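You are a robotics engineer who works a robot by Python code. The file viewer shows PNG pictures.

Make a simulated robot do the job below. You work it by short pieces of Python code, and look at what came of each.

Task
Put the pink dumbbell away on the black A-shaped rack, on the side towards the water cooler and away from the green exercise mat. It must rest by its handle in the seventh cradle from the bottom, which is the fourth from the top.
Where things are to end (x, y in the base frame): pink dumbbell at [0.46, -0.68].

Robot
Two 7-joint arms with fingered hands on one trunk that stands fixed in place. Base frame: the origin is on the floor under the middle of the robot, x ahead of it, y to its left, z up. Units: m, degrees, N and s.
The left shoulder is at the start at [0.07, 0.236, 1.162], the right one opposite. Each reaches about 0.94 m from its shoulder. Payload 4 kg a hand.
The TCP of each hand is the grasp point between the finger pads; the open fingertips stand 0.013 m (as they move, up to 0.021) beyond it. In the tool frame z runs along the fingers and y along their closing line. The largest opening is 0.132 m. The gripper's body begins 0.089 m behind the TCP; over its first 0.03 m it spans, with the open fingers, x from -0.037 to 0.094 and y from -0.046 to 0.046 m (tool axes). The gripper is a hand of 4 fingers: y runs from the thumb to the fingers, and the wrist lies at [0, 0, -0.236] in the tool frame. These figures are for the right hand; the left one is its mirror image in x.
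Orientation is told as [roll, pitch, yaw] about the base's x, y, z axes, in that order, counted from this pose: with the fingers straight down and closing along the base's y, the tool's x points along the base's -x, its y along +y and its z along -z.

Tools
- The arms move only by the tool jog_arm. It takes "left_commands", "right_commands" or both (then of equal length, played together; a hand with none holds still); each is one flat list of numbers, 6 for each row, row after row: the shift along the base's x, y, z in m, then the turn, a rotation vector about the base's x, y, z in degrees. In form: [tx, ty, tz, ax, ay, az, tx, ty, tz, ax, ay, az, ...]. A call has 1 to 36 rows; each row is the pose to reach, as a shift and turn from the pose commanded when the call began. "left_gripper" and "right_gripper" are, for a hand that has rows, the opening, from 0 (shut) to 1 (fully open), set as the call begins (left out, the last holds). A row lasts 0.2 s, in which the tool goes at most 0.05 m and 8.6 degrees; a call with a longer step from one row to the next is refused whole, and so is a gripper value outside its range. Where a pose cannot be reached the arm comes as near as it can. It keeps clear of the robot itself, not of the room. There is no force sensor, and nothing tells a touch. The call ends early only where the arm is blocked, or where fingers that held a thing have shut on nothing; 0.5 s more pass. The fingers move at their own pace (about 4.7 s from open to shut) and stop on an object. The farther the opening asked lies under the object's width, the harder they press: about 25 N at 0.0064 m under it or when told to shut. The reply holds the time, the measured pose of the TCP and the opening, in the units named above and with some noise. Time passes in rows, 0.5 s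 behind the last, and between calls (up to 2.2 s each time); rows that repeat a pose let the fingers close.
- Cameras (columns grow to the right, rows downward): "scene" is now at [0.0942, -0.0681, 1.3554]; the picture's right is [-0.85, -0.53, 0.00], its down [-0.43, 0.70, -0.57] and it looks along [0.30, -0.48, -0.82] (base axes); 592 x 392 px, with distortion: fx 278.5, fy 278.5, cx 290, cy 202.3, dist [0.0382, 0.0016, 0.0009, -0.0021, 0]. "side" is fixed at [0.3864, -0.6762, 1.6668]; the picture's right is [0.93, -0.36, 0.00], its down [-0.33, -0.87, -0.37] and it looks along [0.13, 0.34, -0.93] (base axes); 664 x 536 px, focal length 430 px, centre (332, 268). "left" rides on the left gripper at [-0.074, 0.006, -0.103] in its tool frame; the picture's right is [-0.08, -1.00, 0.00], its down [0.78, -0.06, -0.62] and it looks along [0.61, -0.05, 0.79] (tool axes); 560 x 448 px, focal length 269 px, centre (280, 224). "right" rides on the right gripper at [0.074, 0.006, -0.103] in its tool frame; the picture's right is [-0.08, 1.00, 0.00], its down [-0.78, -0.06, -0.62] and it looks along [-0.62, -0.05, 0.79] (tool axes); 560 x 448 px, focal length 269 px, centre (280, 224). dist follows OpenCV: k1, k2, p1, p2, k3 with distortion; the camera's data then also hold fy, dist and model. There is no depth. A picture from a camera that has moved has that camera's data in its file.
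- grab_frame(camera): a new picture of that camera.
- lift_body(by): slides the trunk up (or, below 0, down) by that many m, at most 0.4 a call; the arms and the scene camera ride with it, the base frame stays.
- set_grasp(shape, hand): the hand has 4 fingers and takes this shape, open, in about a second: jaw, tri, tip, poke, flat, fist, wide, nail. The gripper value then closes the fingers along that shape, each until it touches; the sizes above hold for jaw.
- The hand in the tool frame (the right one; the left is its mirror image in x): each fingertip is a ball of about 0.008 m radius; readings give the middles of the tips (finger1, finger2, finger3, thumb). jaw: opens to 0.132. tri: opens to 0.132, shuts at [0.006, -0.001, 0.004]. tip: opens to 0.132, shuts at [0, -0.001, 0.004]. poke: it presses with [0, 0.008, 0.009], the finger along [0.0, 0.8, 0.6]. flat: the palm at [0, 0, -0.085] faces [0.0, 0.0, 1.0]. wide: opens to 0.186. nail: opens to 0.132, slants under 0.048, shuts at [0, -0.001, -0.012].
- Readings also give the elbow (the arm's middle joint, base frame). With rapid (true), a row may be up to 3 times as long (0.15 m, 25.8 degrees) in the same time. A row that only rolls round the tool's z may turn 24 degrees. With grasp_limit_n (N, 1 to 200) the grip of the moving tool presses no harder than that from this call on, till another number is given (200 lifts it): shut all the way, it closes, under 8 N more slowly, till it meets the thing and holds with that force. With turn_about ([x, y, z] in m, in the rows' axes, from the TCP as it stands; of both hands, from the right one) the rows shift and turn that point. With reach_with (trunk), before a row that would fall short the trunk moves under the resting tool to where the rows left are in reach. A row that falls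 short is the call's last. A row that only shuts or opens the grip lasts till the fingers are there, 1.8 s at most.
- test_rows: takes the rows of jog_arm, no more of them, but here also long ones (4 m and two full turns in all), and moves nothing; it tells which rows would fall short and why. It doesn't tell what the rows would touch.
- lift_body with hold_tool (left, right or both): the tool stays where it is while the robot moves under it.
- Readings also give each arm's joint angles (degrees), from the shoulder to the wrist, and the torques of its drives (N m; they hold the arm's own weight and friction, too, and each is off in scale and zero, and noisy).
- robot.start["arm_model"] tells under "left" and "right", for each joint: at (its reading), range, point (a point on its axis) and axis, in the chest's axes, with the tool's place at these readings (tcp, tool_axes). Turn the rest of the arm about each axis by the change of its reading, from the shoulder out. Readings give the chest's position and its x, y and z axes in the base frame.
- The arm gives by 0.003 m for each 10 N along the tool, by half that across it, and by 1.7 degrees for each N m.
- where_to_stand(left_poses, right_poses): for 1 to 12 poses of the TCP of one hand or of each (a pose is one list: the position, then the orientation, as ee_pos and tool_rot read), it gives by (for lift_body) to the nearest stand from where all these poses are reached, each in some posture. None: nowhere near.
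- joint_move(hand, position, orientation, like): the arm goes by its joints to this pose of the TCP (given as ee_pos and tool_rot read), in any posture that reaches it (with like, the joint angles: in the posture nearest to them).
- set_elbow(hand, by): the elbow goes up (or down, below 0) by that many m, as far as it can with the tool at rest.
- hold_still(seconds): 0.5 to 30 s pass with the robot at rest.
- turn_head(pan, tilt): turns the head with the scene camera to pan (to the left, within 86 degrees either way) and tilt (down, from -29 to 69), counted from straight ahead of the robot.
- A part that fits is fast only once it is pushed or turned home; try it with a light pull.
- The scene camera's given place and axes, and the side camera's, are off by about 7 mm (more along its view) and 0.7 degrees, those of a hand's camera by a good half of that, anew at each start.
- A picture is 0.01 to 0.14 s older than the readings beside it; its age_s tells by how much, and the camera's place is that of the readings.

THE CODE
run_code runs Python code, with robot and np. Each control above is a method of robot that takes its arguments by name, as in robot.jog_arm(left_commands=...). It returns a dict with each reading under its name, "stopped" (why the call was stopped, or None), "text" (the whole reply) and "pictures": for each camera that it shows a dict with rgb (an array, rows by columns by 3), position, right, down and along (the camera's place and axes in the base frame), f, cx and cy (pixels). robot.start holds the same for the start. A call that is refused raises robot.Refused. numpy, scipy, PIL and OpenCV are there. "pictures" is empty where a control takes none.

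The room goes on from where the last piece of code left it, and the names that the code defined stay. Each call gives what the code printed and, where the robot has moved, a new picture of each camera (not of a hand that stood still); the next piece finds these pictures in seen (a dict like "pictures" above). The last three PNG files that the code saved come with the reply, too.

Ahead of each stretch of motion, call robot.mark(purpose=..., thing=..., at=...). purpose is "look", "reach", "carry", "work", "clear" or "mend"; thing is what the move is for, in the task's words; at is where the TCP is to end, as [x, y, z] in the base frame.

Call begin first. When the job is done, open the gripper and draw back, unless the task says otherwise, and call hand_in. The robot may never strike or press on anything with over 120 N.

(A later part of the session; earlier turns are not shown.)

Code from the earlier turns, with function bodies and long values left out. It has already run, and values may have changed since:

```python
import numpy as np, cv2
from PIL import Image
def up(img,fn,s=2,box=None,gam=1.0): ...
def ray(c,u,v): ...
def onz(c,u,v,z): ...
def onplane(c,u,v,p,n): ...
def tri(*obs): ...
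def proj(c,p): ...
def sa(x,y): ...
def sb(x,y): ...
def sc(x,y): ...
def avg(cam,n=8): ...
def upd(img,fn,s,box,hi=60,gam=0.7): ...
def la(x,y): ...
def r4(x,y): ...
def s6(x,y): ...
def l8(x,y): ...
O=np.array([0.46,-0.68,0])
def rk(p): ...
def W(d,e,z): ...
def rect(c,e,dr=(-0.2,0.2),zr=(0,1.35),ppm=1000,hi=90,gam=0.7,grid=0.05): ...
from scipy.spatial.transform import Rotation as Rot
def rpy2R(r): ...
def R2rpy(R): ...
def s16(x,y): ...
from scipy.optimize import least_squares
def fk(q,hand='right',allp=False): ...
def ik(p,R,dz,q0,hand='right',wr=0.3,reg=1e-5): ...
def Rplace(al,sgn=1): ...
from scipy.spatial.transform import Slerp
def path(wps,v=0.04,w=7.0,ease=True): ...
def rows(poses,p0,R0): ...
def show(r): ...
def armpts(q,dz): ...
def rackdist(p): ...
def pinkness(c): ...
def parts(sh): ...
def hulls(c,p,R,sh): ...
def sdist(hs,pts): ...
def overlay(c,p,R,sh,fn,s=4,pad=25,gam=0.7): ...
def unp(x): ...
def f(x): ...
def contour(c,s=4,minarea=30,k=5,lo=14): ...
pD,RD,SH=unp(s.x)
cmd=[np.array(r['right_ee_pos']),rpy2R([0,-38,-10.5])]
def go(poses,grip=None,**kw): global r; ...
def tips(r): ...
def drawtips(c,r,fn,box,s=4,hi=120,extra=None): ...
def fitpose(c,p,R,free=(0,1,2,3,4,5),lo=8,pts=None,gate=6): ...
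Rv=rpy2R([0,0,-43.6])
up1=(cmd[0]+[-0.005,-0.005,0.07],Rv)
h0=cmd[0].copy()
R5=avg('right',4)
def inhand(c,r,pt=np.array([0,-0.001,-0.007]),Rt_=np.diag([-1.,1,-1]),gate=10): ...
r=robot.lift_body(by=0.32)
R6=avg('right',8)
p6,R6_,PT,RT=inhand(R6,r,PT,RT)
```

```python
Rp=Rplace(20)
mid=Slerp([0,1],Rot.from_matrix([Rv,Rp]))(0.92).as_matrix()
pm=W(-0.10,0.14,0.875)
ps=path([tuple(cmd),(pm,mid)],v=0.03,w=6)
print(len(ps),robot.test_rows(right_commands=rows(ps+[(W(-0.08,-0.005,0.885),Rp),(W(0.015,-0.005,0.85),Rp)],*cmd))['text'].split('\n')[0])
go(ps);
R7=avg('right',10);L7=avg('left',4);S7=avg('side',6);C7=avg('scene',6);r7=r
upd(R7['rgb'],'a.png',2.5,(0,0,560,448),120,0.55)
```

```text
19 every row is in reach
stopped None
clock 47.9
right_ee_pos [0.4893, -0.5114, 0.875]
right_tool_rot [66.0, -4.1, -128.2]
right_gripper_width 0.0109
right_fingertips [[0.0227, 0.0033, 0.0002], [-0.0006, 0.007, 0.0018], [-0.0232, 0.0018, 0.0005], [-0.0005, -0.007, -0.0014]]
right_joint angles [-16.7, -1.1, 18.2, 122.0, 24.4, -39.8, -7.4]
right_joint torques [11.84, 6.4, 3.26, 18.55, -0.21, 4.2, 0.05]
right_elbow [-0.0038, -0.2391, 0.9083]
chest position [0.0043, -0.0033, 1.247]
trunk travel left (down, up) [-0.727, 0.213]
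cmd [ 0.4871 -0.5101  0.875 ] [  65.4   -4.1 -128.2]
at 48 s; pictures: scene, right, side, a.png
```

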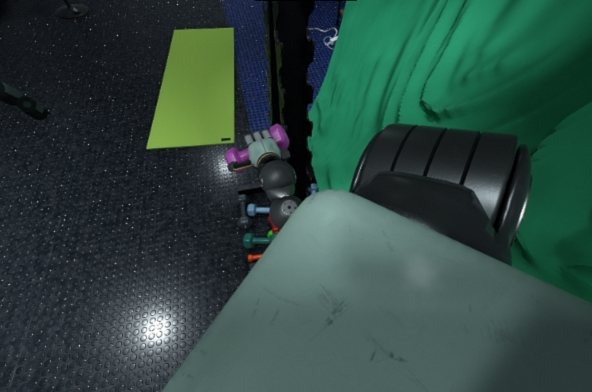

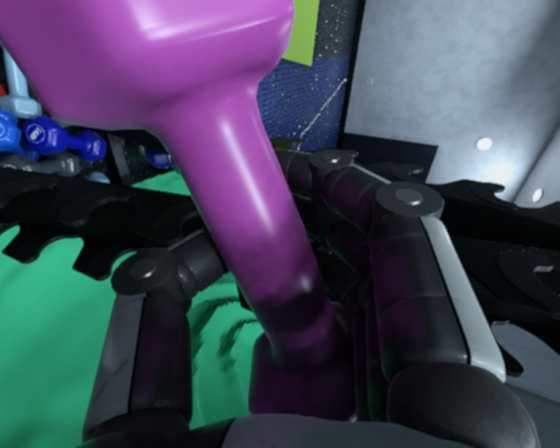

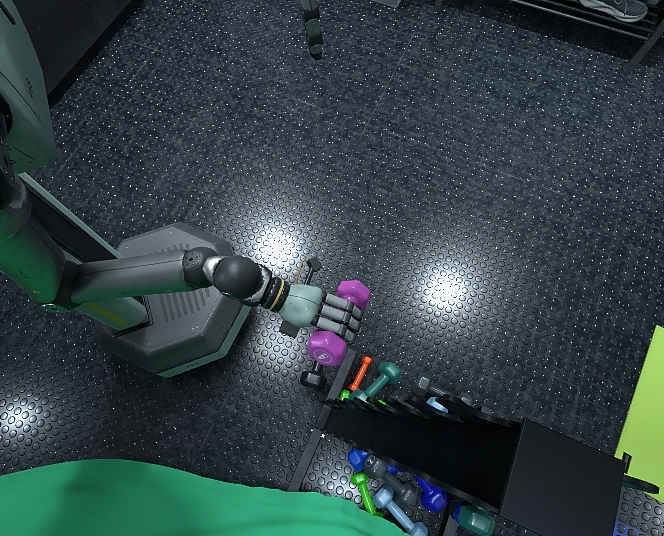

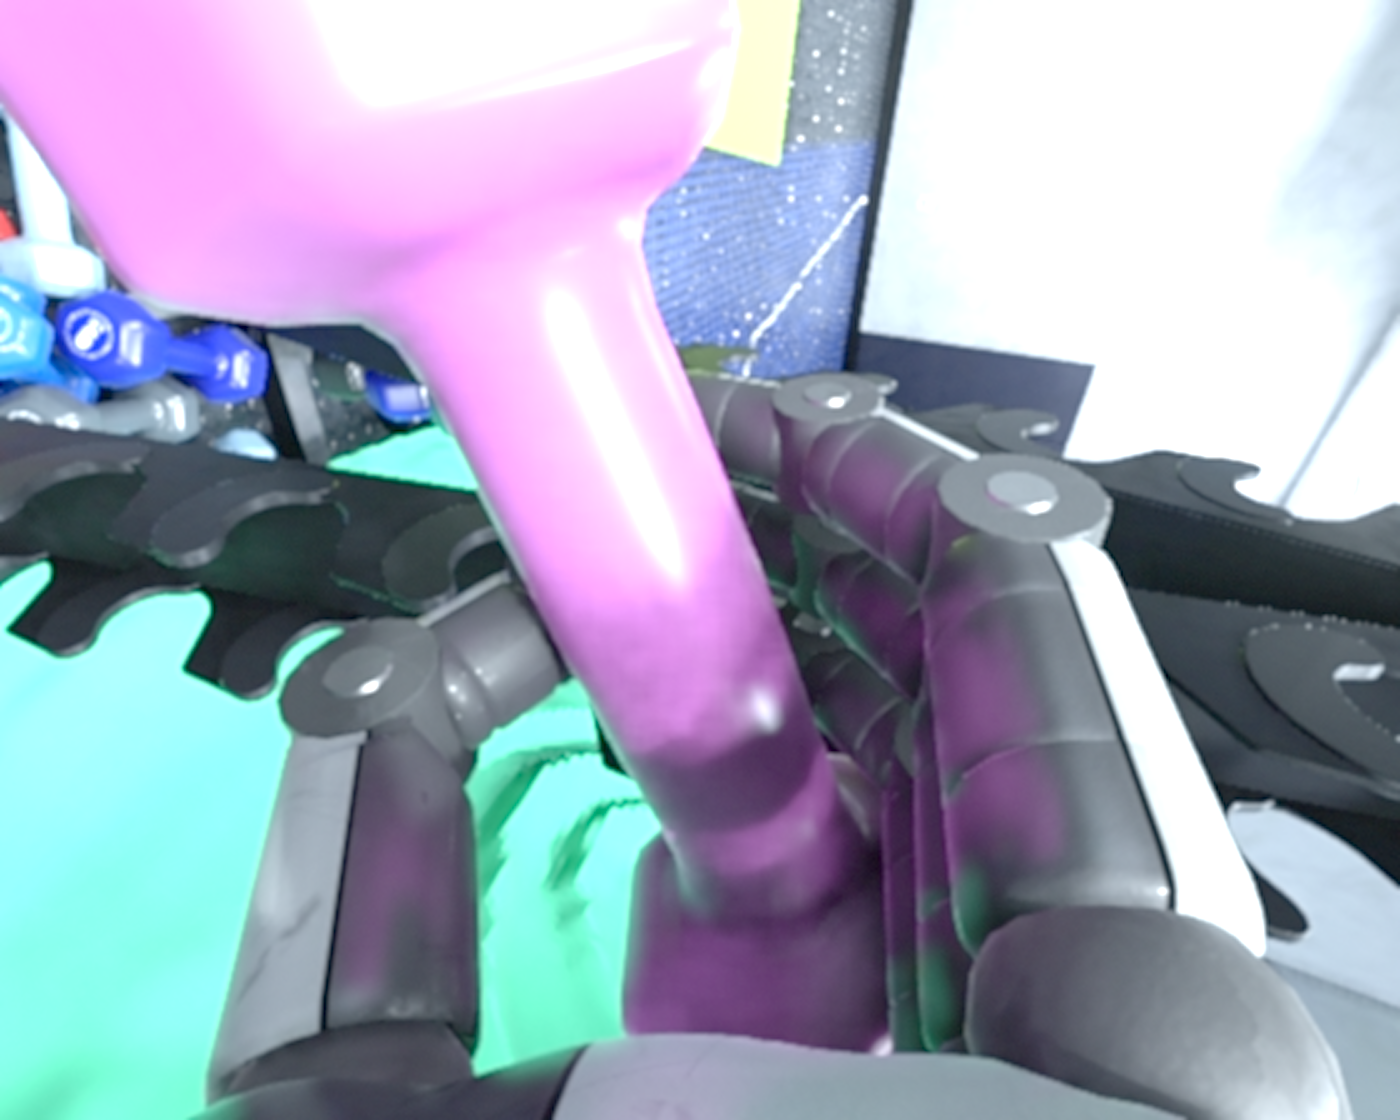

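```python
Rt7=rpy2R(r7['right_tool_rot']);t7=np.array(r7['right_ee_pos'])
ptsR=(np.array([(0,75),(60,165),(120,265),(160,308),(260,325),(340,320),(425,385),(470,480),(520,580),(580,690),(640,790),(660,300),(700,420),(745,545),(790,660),(815,735),(700,150),(730,100),(738,40),(645,850),(628,930),(622,1010)])+.5)/2.5-.5
cS7=contour(S7);cC7=contour(C7)
def un7(x): return t7+Rt7@x[:3],Rt7@Rot.from_rotvec(x[3:6]).as_matrix()@np.diag([-1.,1,-1])
def f7(x):
    p,R=un7(x)
    a=sdist(hulls(S7,p+[x[6],x[7],0],R,SH),cS7);b=sdist(hulls(C7,p+[x[8],x[9],0],R,SH),cC7)
    return np.r_[sdist(hulls(R7,p,R,SH),ptsR)*.5,a,b]
best=min((least_squares(f7,[0,-0.005,-0.025,ro,0,-0.25,0,0,0,0],loss='cauchy',x_scale=0.01) for ro in (-0.4,0,0.4)),key=lambda s:s.cost)
p7,R7_=un7(best.x);print(best.x,np.degrees(best.x[3:6]),best.fun[:22].round(1))
print('centre',rk(p7),'axis (d,e,z)',rk(O-R7_[:,0]))
drawtips(R7,r7,'a.png',(0,0,560,448),2.2,hi=150,extra=hulls(R7,p7,R7_,SH))
overlay(S7,p7+[best.x[6],best.x[7],0],R7_,SH,'b.png',8,25)
kw=dict(dr=(-0.12,0.14),zr=(0.42,1.12),ppm=1700,hi=70,grid=0.025)
Image.fromarray(np.hstack([rect(R7,0.04,**kw),rect(R7,-0.044,**kw),rect(R6,0.04,**kw),rect(R6,-0.044,**kw)])).save('c.png')
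```

```text
[ 0.004  -0.0058 -0.0291 -0.4173 -0.1766 -0.3295  0.0049 -0.0012  0.0053
 -0.0151] [-23.9123 -10.1172 -18.88  ] [ 0.  -0.5  0.4  1.5 -2.6 -5.1 -0.7  0.1  0.6  0.3 -1.   0.7 -0.1 -0.4
  0.1 -0.5 -3.5  0.4 -0.4 -0.5 -0.5 -0.4]
centre [-0.1268  0.1418  0.8812] axis (d,e,z) [ 0.0002  0.9104 -0.4138]
at 48 s; pictures: a.png, b.png, c.png
```

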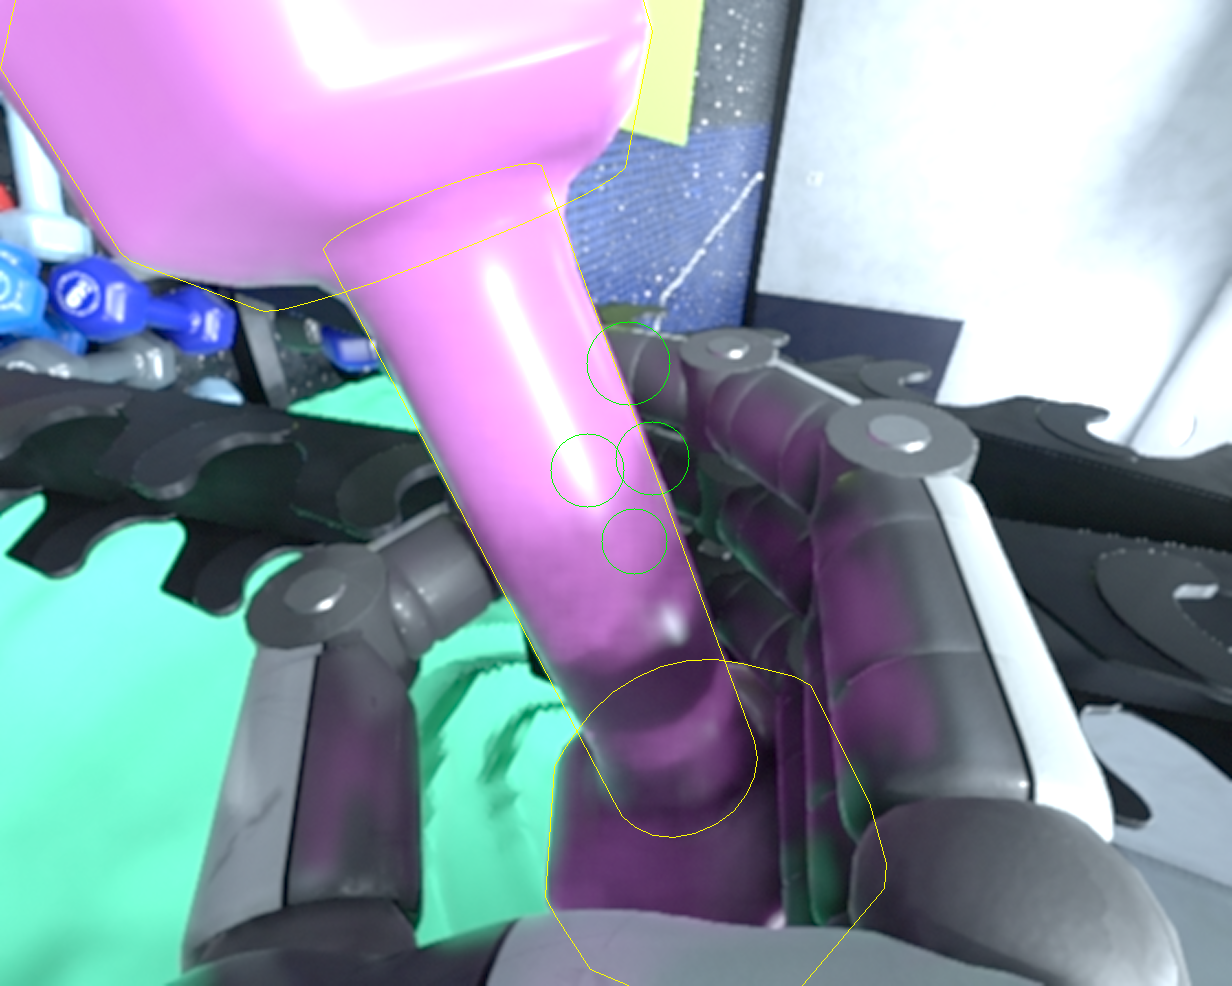

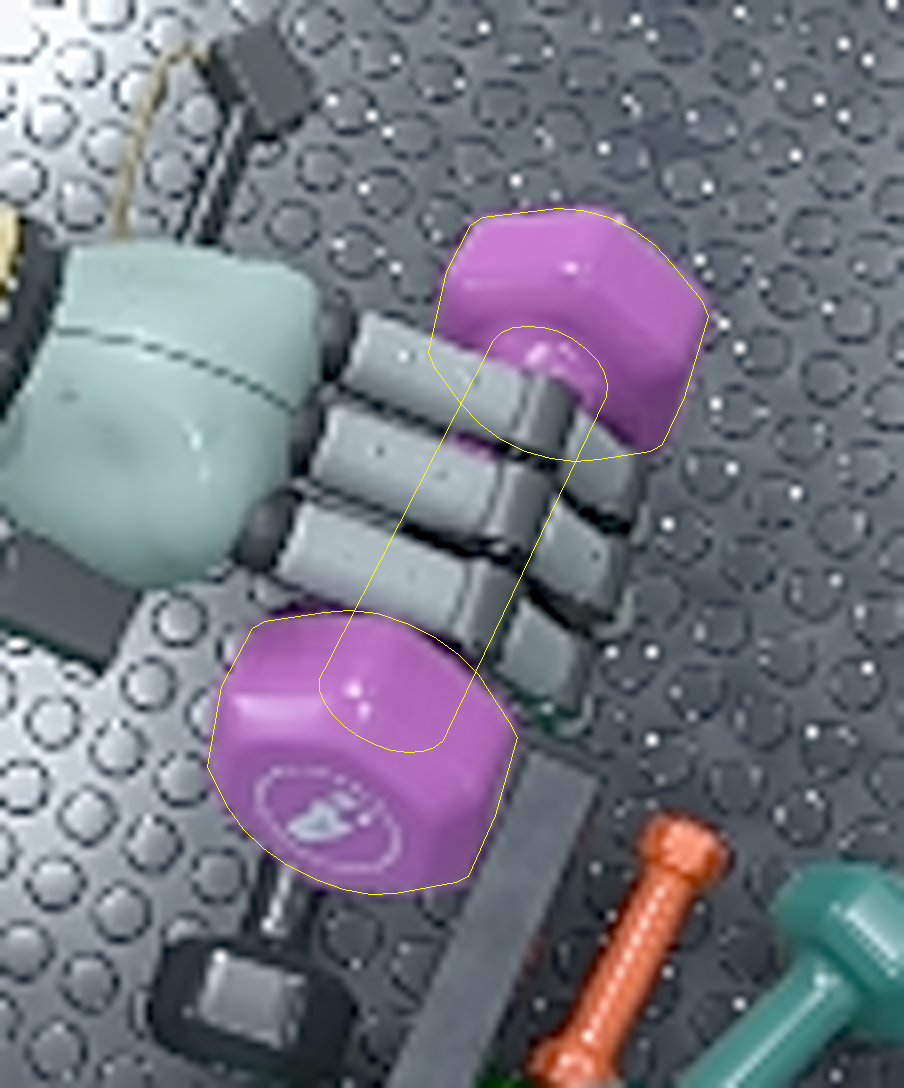

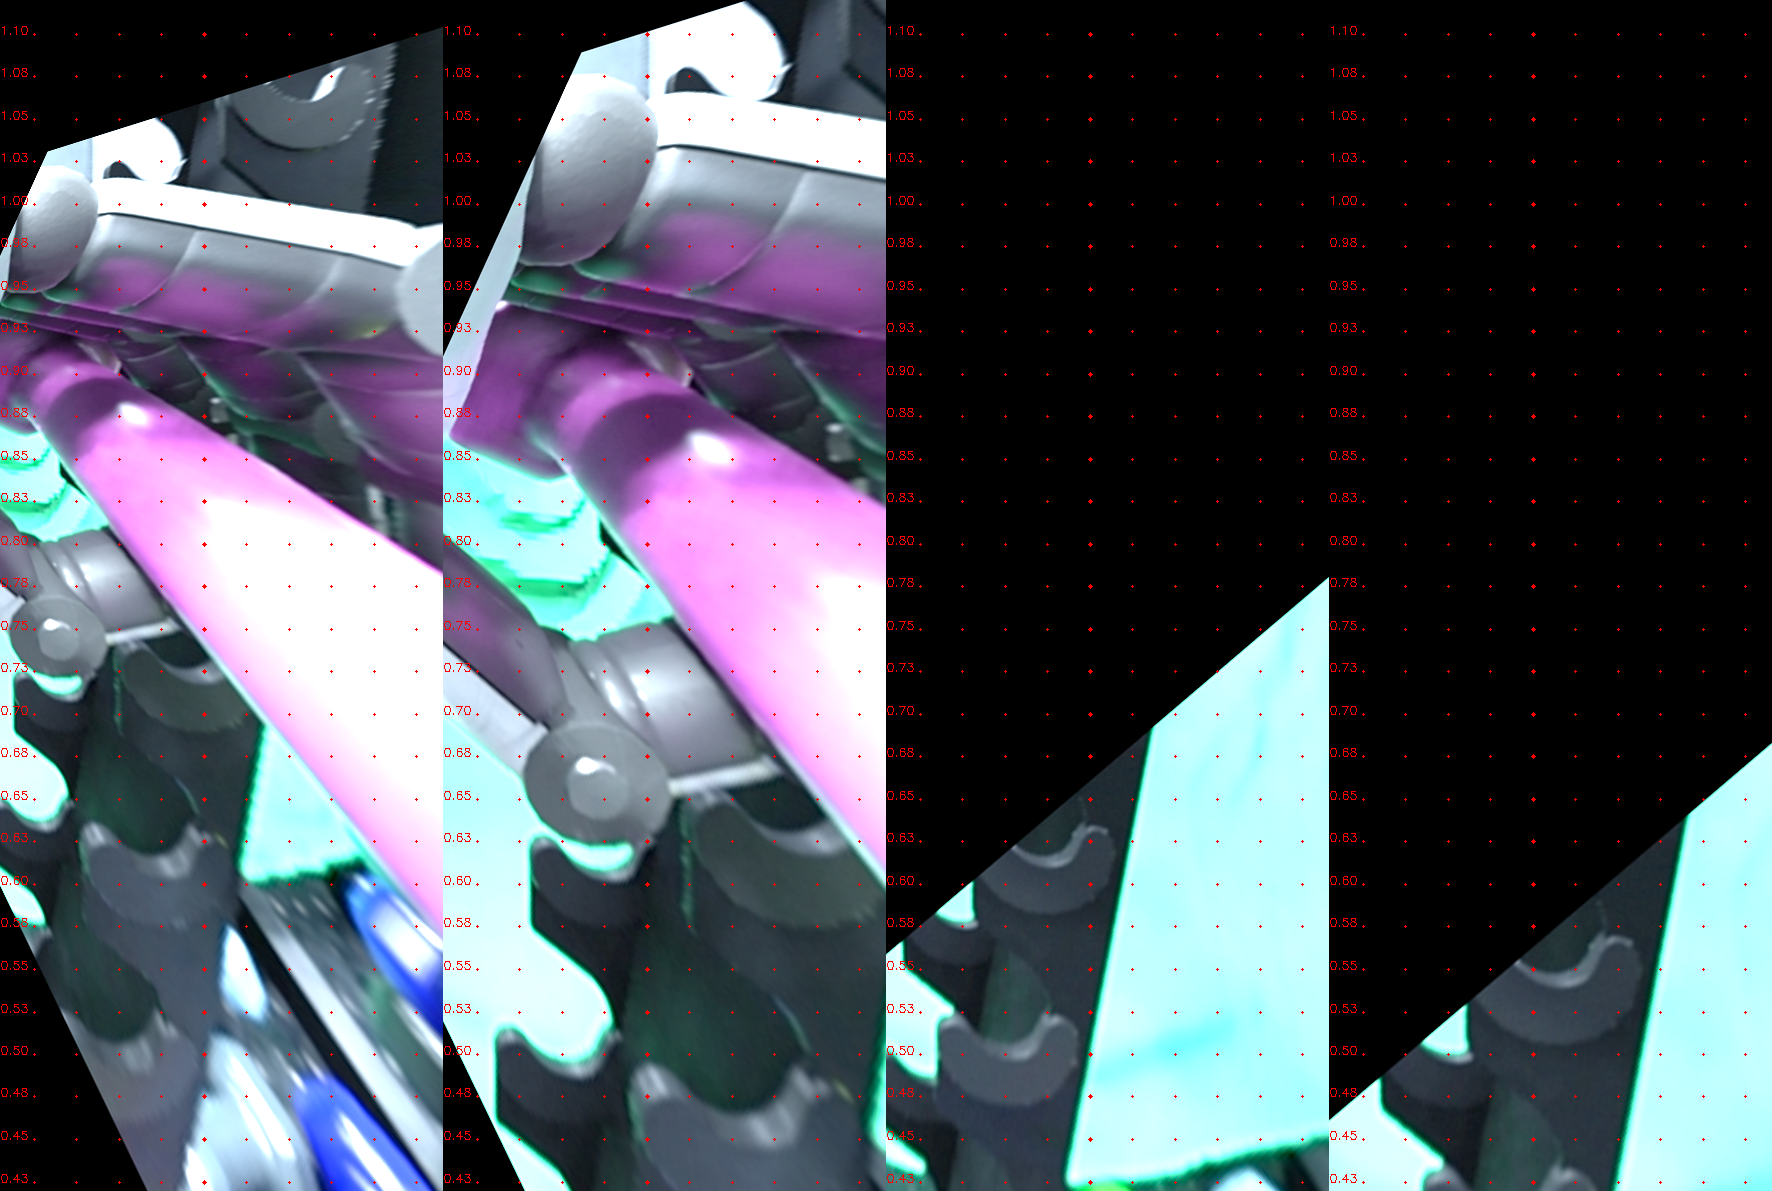

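```python
for al in (85,80,75):
    pm2=W(-0.10,0.13,0.865)
    ps=path([tuple(cmd),(pm2,Rplace(al))],v=0.03,w=5)
    t=robot.test_rows(right_commands=rows(ps+[(W(-0.08,-0.003,0.88),Rplace(50)),(W(0.012,-0.003,0.845),Rplace(50))],*cmd))['text'].split('\n')[0];print(al,len(ps),t)
    if 'every' in t: break
assert 'every' in t
robot.mark(purpose='mend',thing='pink dumbbell',at=pm2.tolist())
go(ps);
R8=avg('right',8);S8=avg('side',6);r8=r
p8,R8_,PT,RT=inhand(R8,r,np.array([0.003,0,-0.02]),Rot.from_euler('x',-0.2).as_matrix()@np.diag([-1.,1,-1]),gate=25)
drawtips(R8,r,'a.png',(0,0,560,448),2.2,hi=150,extra=hulls(R8,p8,R8_,SH))
```

```text
85 15 every row is in reach
stopped None
clock 54.7
right_ee_pos [0.4822, -0.52, 0.8648]
right_tool_rot [3.9, -0.4, -134.7]
right_gripper_width 0.0
right_fingertips [[0.023, 0.0002, 0.0033], [-0.0005, 0.0099, 0.0051], [-0.0227, -0.0059, -0.0016], [-0.0004, -0.0021, 0.0002]]
right_joint angles [64.5, 73.5, -68.8, 90.7, -84.8, -10.9, 150.0]
right_joint torques [21.33, 8.26, 16.11, 1.91, 0.72, 0.11, 0.08]
right_elbow [0.1889, -0.5582, 1.2037]
chest position [0.0063, -0.0042, 1.2468]
trunk travel left (down, up) [-0.727, 0.213]
cmd [ 0.4801 -0.5172  0.865 ] [   5.     0.  -134.6]
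fit [ 0.0089  0.0116  0.0031 -0.2446 -0.1623 -0.0684] 2.7586570758436153 660
in tool [ 0.0175 -0.0017 -0.0233] [-0.9846 -0.0801 -0.1554]
at 55 s; pictures: scene, right, side, a.png
```

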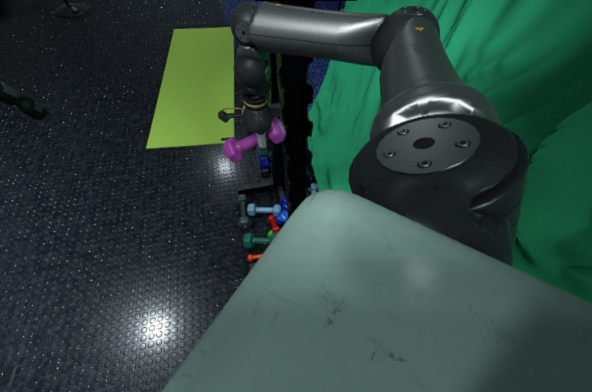

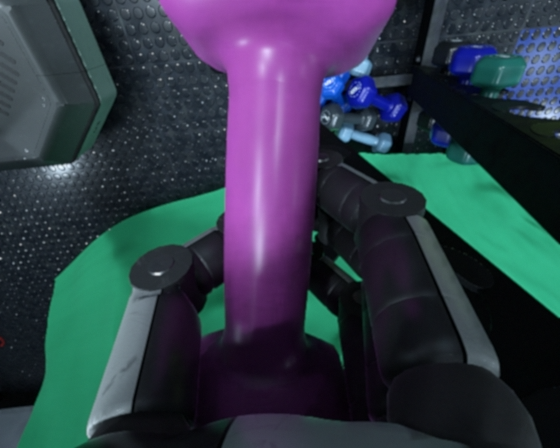

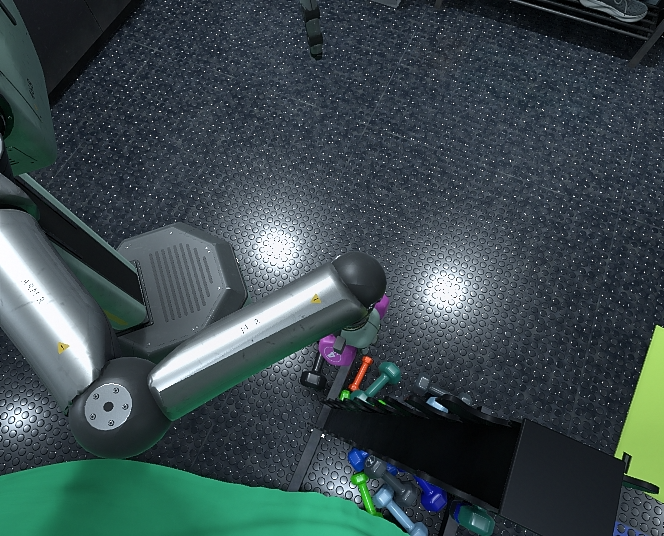

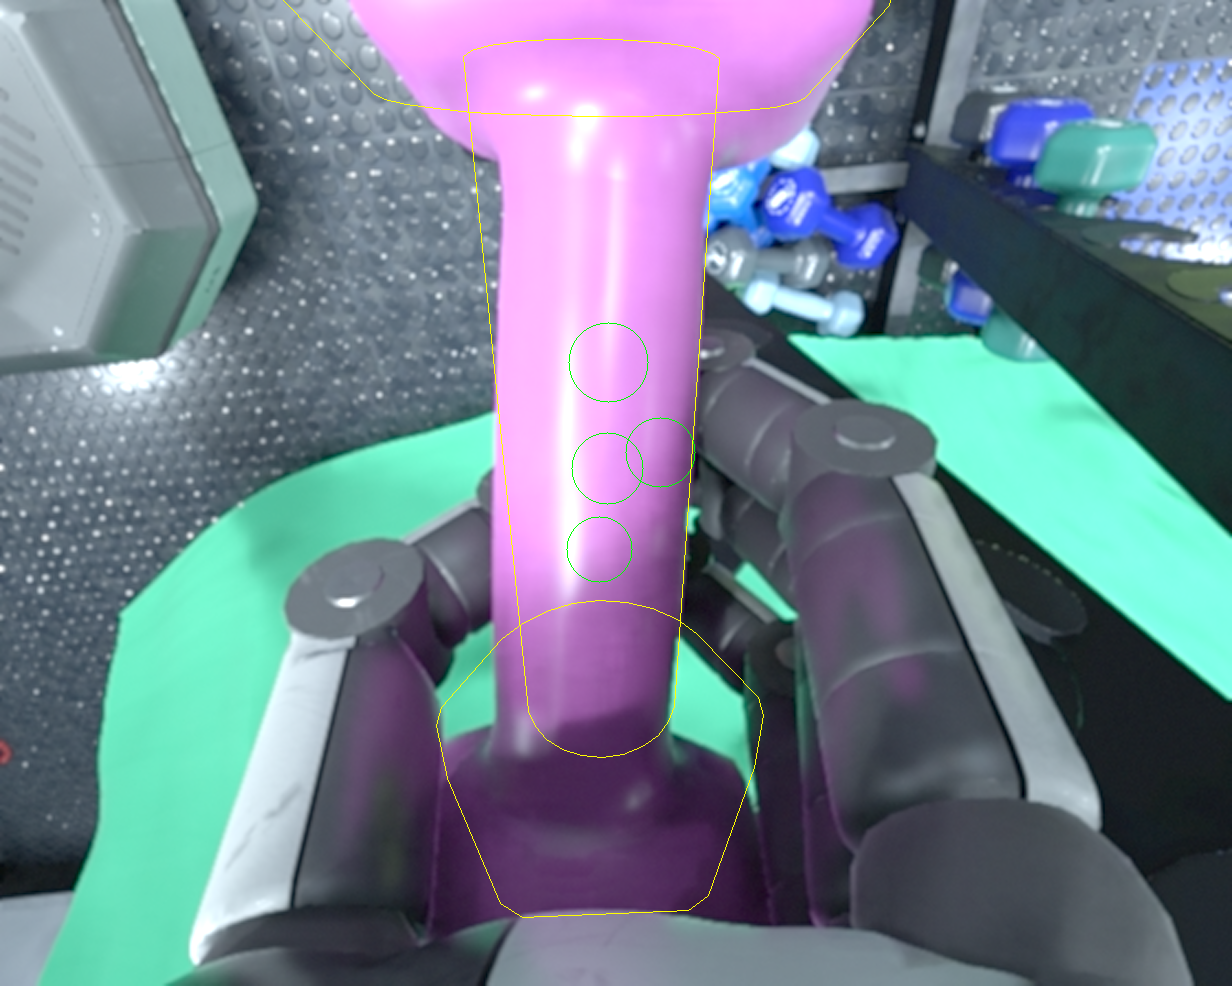

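```python
C8=avg('scene',6);L8=avg('left',6)
def fit3(r,Rc,ptsR,others,inits):
    Rt=rpy2R(r['right_tool_rot']);t=np.array(r['right_ee_pos'])
    un=lambda x:(t+Rt@x[:3],Rt@Rot.from_euler('xyz',x[3:6]).as_matrix()@np.diag([-1.,1,-1]))
    cs=[contour(c) for c,o in others]
    def f(x):
        p,R=un(x)
        return np.concatenate([sdist(hulls(Rc,p,R,SH),ptsR)*.5]+[sdist(hulls(c,p+np.array(o)+[x[6+2*i],x[7+2*i],0],R,SH),k) for i,((c,o),k) in enumerate(zip(others,cs))]+[x[6:]*300])
    b=min((least_squares(f,list(i)+[0,0]*len(others),loss='cauchy',x_scale=0.01,max_nfev=60) for i in inits),key=lambda s:s.cost)
    p,R=un(b.x);print(b.x[:3],np.degrees(b.x[3:6]),b.x[6:],np.median(abs(b.fun)));print('centre',rk(p),'axis (d,e,z)',rk(O-R[:,0]))
    return p,R,b.x
ptsR=(np.array([(355,0),(420,90),(470,145),(500,250),(497,400),(493,560),(495,700),(710,200),(703,350),(692,500),(678,660),(760,155),(830,95),(875,10)])+.5)/2.2-.5
oS=[0.005,-0.001,0];oC=[0.005,-0.015,0]
p8,R8_,x8=fit3(r8,R8,ptsR,[(S8,oS),(C8,oC)],[[0.015,0,-0.03,ro,-0.45,0] for ro in(-.3,0,.3)])
drawtips(R8,r,'a.png',(0,0,560,448),2.2,hi=150,extra=hulls(R8,p8,R8_,SH))
overlay(C8,p8+oC+[x8[8],x8[9],0],R8_,SH,'b.png',9,25)
upd(L8['rgb'],'c.png',2,(0,0,560,448),200,0.6)
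```

```text
[ 0.0188 -0.0017 -0.0262] [-34.5086 -28.3856   7.4145] [-0.0018 -0.0029 -0.0016 -0.0018] 0.6060785143472276
centre [-0.1     0.1485  0.8907] axis (d,e,z) [ 0.1471  0.8689 -0.4727]
at 55 s; pictures: a.png, b.png, c.png
```

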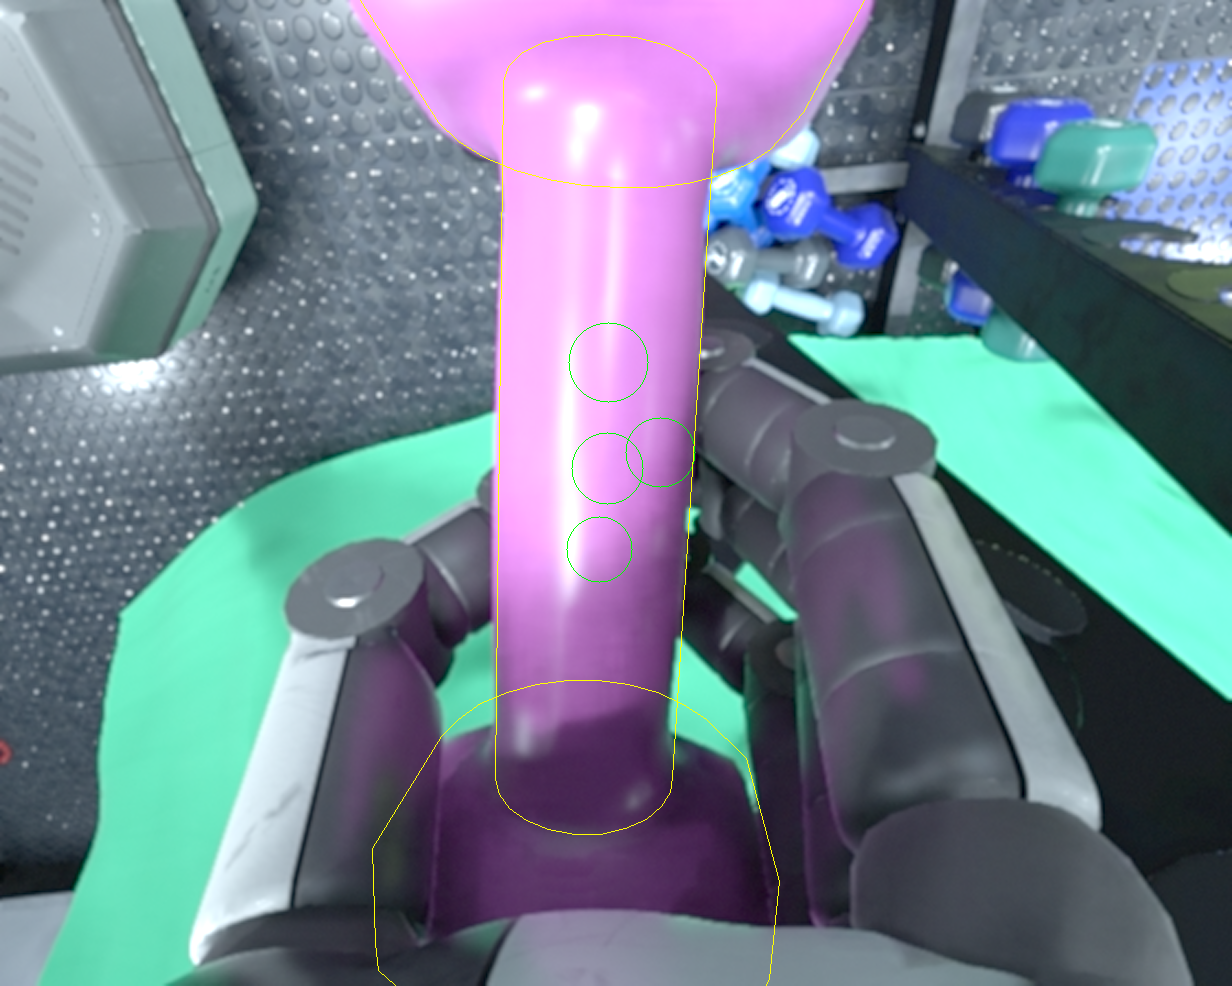

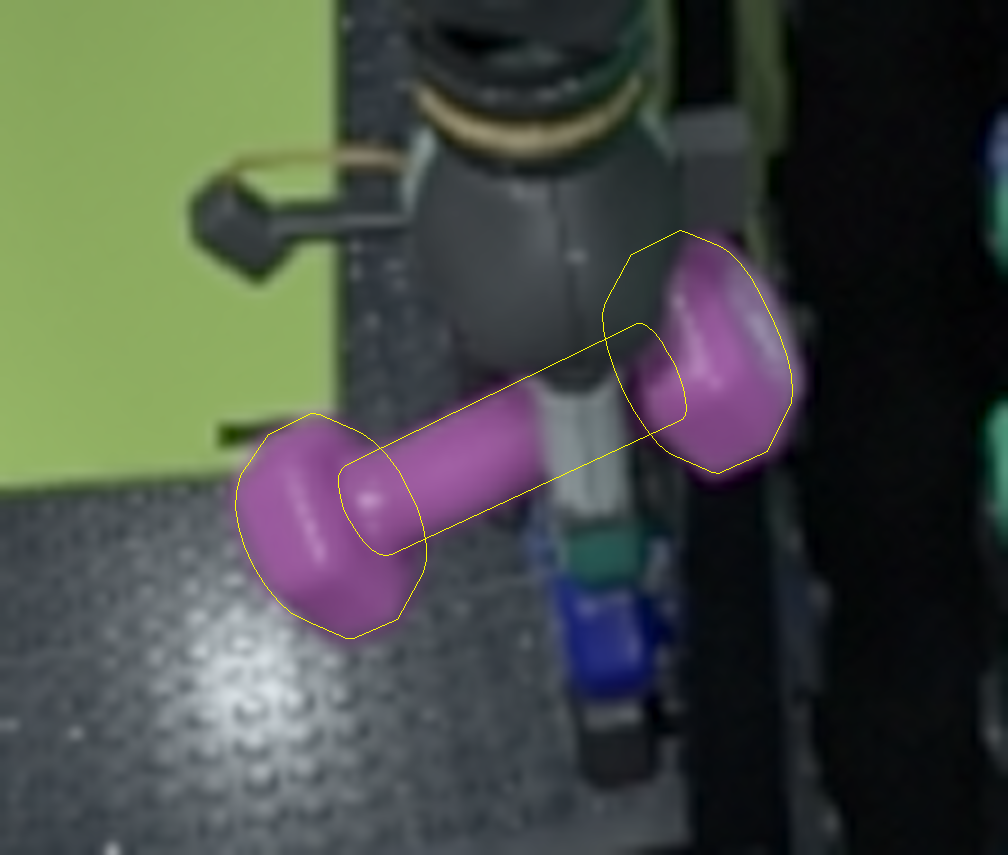

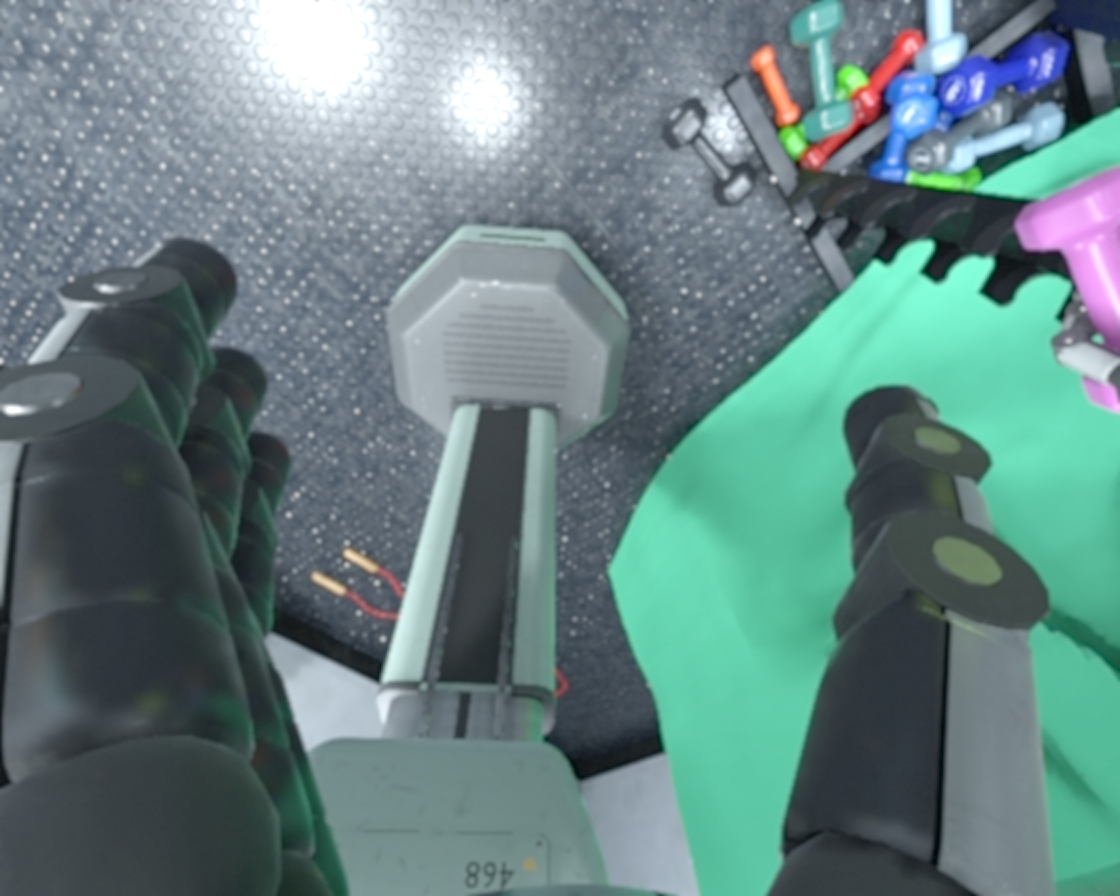

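```python
spot=np.array([0.655,-0.29,0.72+0.095]);Rs=rpy2R([0,0,-30])
Ru=Rplace(45,-1);print(R2rpy(Ru))
psA=path([tuple(cmd),(spot,Rs)],v=0.025,w=5.5)
rest=[(spot-[0,0,0.077],Rs),(spot-[0,0,0.03],Rs),(np.array([0.66,-0.33,0.83]),Ru),(W(-0.09,0.1,0.89),Ru),(W(-0.08,-0.003,0.89),Ru),(W(0.012,-0.003,0.845),Ru)]
print(len(psA),robot.test_rows(right_commands=rows(psA+rest,*cmd))['text'])
for p in (np.array([0.66,-0.33,0.83]),W(-0.08,0,0.89),W(0.012,0,0.845)):
  for q0 in ([30,20,0,90,-20,-70,-140],[30,50,-20,90,-70,-40,-80],[60,70,-60,90,-60,-10,-40]):
    q,e,a=ik(p,Ru,0.086,q0,reg=1e-4);print(p.round(2),q.round(),round(e,4),armpts(q,0.086)[1][0][0].round(2))
```

```text
[-45.    0.   45.4]
22 every row is in reach
right fingertips at the last pose, as now bent (base frame): [[0.453, -0.709, 0.844], [0.465, -0.689, 0.836], [0.487, -0.677, 0.851], [0.469, -0.692, 0.848]]
[ 0.66 -0.33  0.83] [  30.   34.  -45.   92.    6.  -86. -103.] 0.0001 [ 0.24 -0.41  1.  ]
[ 0.66 -0.33  0.83] [ 36.  34. -42.  89. -46. -85. -57.] 0.0001 [ 0.27 -0.41  1.02]
[ 0.66 -0.33  0.83] [ 59.  36. -72.  82. -77. -69. -10.] 0.0003 [ 0.33 -0.41  1.1 ]
[ 0.4  -0.62  0.89] [   2.    1.   62.  121.  -45.  -75. -150.] 0.0004 [ 0.1  -0.27  0.9 ]
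[ 0.4  -0.62  0.89] [-27.  34.  45. 120. -56. -60. -91.] 0.0002 [-0.03 -0.45  0.99]
[ 0.4  -0.62  0.89] [ 46. 105. -83. 122. -23. -45. -46.] 0.0002 [ 0.03 -0.58  1.29]
[ 0.47 -0.69  0.84] [  -4.   20.   45.  100.  -28.  -62. -144.] 0.0001 [ 0.07 -0.37  0.93]
[ 0.47 -0.69  0.84] [-25.  51.  28. 100. -35. -49. -94.] 0.0002 [ 0.01 -0.51  1.05]
[ 0.47 -0.69  0.84] [ 43.  94. -79. 101. -20. -36. -52.] 0.0001 [ 0.08 -0.58  1.25]
at 55 s; pictures: scene, side
```

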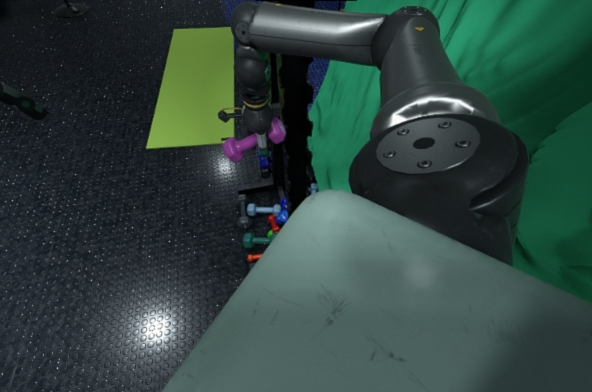

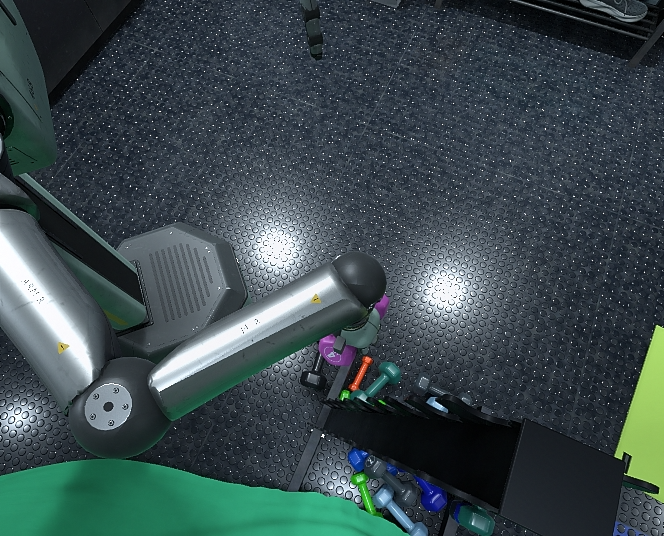

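```python
robot.mark(purpose='mend',thing='pink dumbbell',at=[0.655,-0.29,0.02])
go(psA);
```

```text
stopped None
clock 59.8
right_ee_pos [0.658, -0.2923, 0.8148]
right_tool_rot [0.2, 0.2, -30.0]
right_gripper_width 0.0
right_fingertips [[0.023, 0.0002, 0.0033], [-0.0005, 0.0099, 0.0051], [-0.0228, -0.0069, 0.0001], [-0.0004, -0.0021, 0.0002]]
right_joint angles [87.6, 27.1, -111.2, 54.8, -70.0, 10.7, 60.0]
right_joint torques [32.22, -0.48, 12.11, -2.7, -0.01, 0.43, 0.01]
right_elbow [0.3912, -0.3664, 1.22]
chest position [0.0088, -0.0029, 1.2432]
trunk travel left (down, up) [-0.727, 0.213]
cmd [ 0.655 -0.29   0.815] [  0.   0. -30.]
at 60 s; pictures: scene, right, side
```

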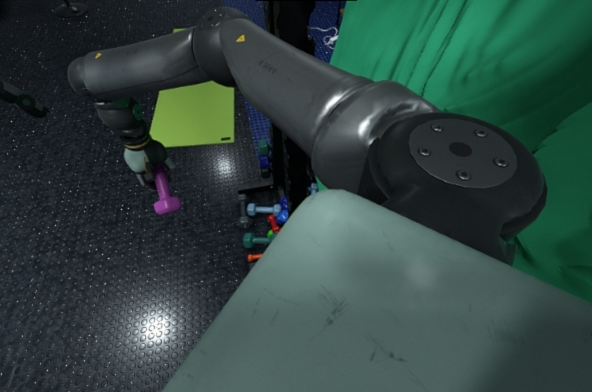

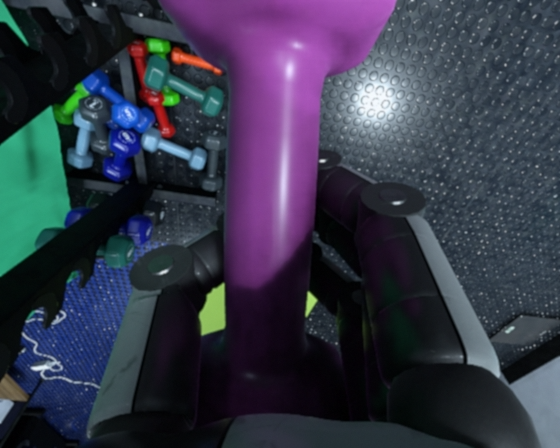

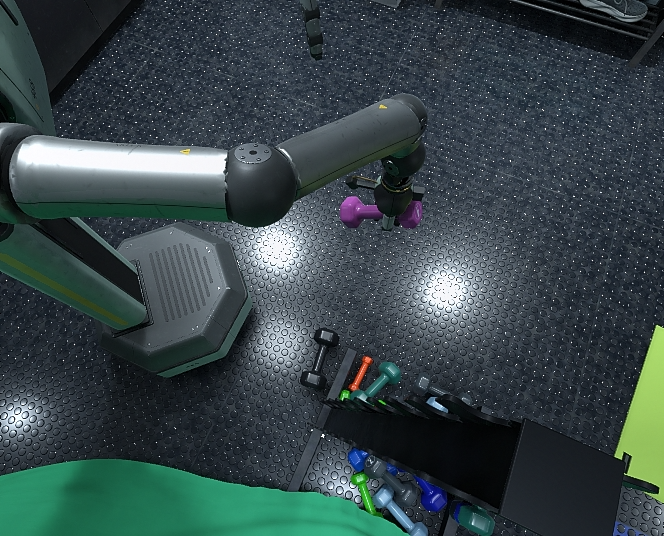

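```python
R9=avg('right',8);S9=avg('side',4);r9=r
r=robot.lift_body(by=-0.4);print(r['stopped'],r['right_ee_pos'],r['right_fingertips'])
assert not r['stopped']
r=robot.lift_body(by=-0.32);show(r)
cmd[0]=cmd[0]-[0,0,0.72]
RT8=Rot.from_euler('xyz',x8[3:6]).as_matrix()@np.diag([-1.,1,-1])
print('lowest below TCP',max((v@RT8.T+x8[:3])[:,2].max() for v in parts(SH)))
```

```text
None [0.6567, -0.2903, 0.4172] [[0.023, 0.0002, 0.0033], [-0.0005, 0.0099, 0.0051], [-0.0228, -0.0069, 0.0001], [-0.0004, -0.0021, 0.0002]]
stopped None
clock 69.5
right_ee_pos [0.6573, -0.2912, 0.095]
right_tool_rot [0.2, 0.2, -30.0]
right_gripper_width 0.0
right_fingertips [[0.023, 0.0002, 0.0033], [-0.0005, 0.0099, 0.0051], [-0.0228, -0.0069, 0.0001], [-0.0004, -0.0021, 0.0002]]
right_joint angles [86.9, 26.5, -110.0, 52.9, -70.7, 10.3, 58.7]
right_joint torques [32.44, -1.35, 11.47, -3.57, 0.08, 0.48, -0.07]
right_elbow [0.3917, -0.3663, 0.4995]
chest position [0.0032, -0.0022, 0.5265]
trunk travel left (down, up) [-0.007, 0.933]
lowest below TCP 0.041524841092666326
at 70 s; pictures: scene, right, left, side
```

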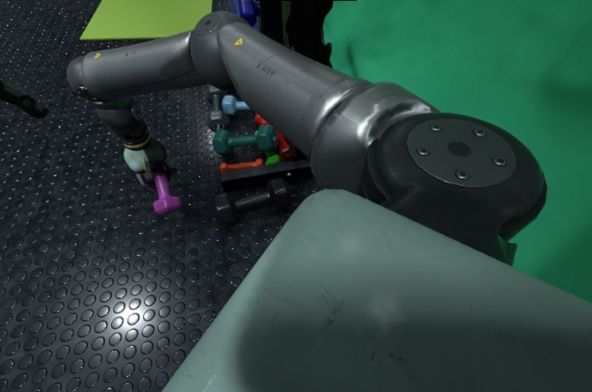

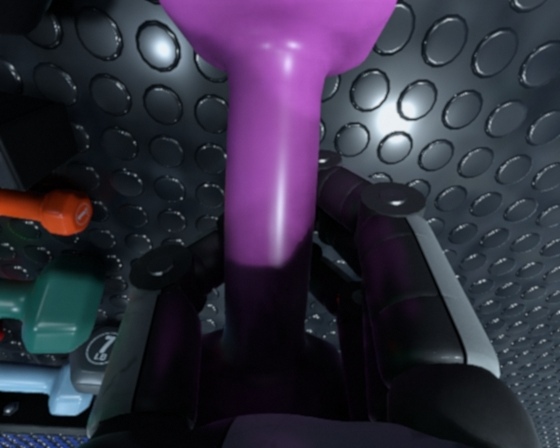

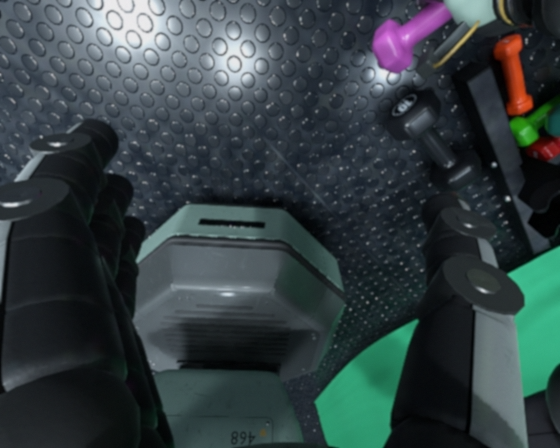

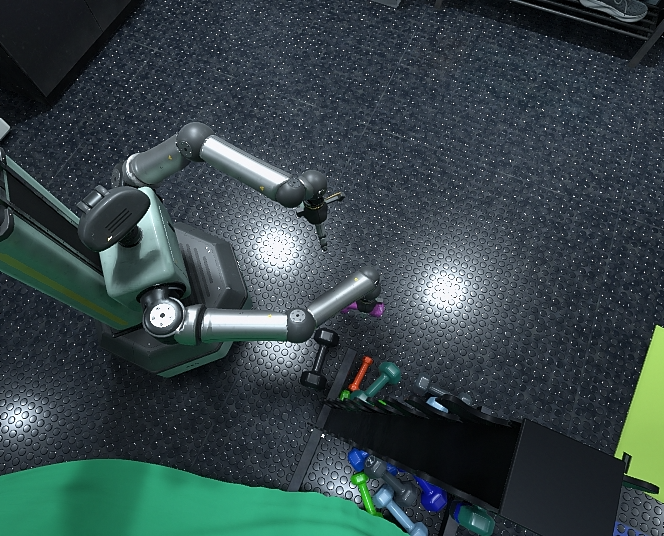

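```python
xy=cmd[0][:2].copy()
go([(np.r_[xy,z],Rs) for z in (0.087,0.072,0.057,0.046,0.039)])
assert not r['stopped']
go([(np.r_[xy,z],Rs) for z in (0.036,0.032,0.028,0.024,0.021,0.018)],0.06);
```

```text
stopped None
clock 70.9
right_ee_pos [0.6566, -0.2903, 0.0405]
right_tool_rot [0.2, 0.5, -29.9]
right_gripper_width 0.0
right_fingertips [[0.023, -0.0004, 0.0021], [-0.0005, 0.0099, 0.0051], [-0.0228, -0.0069, 0.0001], [-0.0004, -0.0021, 0.0002]]
right_joint angles [80.9, 22.7, -111.3, 44.6, -66.0, 11.3, 55.9]
right_joint torques [31.32, -1.33, 9.15, -2.5, -0.19, 0.89, -0.02]
right_elbow [0.3968, -0.3407, 0.4644]
chest position [0.0031, -0.0021, 0.5268]
trunk travel left (down, up) [-0.007, 0.933]
cmd [ 0.655 -0.29   0.039] [  0.   0. -30.]
stopped None
clock 72.5
right_ee_pos [0.6569, -0.2907, 0.0156]
right_tool_rot [-0.1, 0.3, -29.9]
right_gripper_width 0.0094
right_fingertips [[0.0228, 0.006, 0.0018], [-0.0003, 0.0127, 0.006], [-0.0231, 0.0042, 0.002], [-0.0002, -0.0111, 0.0009]]
right_joint angles [78.0, 20.1, -112.4, 39.5, -63.9, 12.4, 54.4]
right_joint torques [30.67, -0.61, 8.7, -3.2, 0.12, 0.53, 0.0]
right_elbow [0.3944, -0.3285, 0.4474]
chest position [0.003, -0.002, 0.5267]
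trunk travel left (down, up) [-0.007, 0.933]
cmd [ 0.655 -0.29   0.018] [  0.   0. -30.]
at 72 s; pictures: scene, right, side
```

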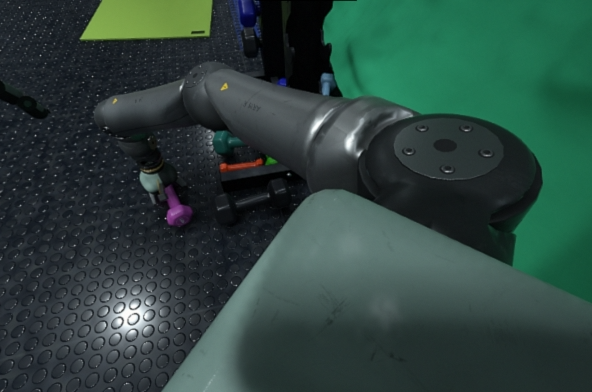

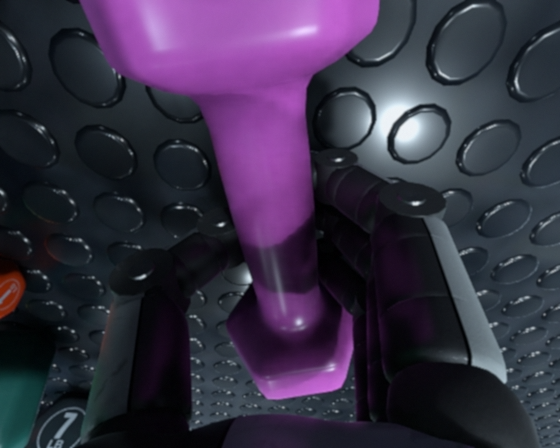

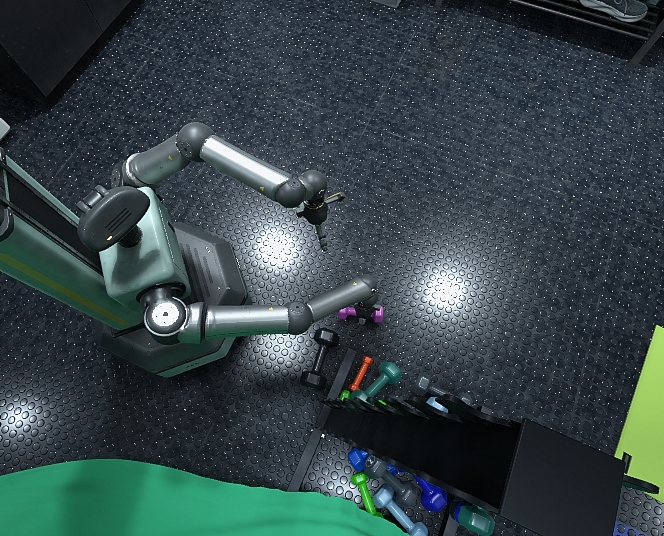

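```python
R10=avg('right',4)
p10,R10_,PT,RT=inhand(R10,r,np.array([0.012,-0.003,-0.016]),Rot.from_euler('z',-0.07).as_matrix()@np.diag([-1.,1,-1]),gate=20)
print(p10,Rot.from_matrix(R10_).as_euler('xyz',degrees=True))
drawtips(R10,r,'a.png',(0,0,560,448),2.2,hi=200,extra=hulls(R10,p10,R10_,SH))
```

```text
fit [ 0.0016  0.0023  0.0032 -0.0861 -0.0419 -0.0062] 1.3758414246084385 1102
in tool [ 0.0118 -0.0002 -0.0192] [-0.997   0.0655 -0.0421]
[ 0.6466 -0.285   0.0349] [ -5.0076  -2.1059 -26.1365]
at 72 s; pictures: a.png
```

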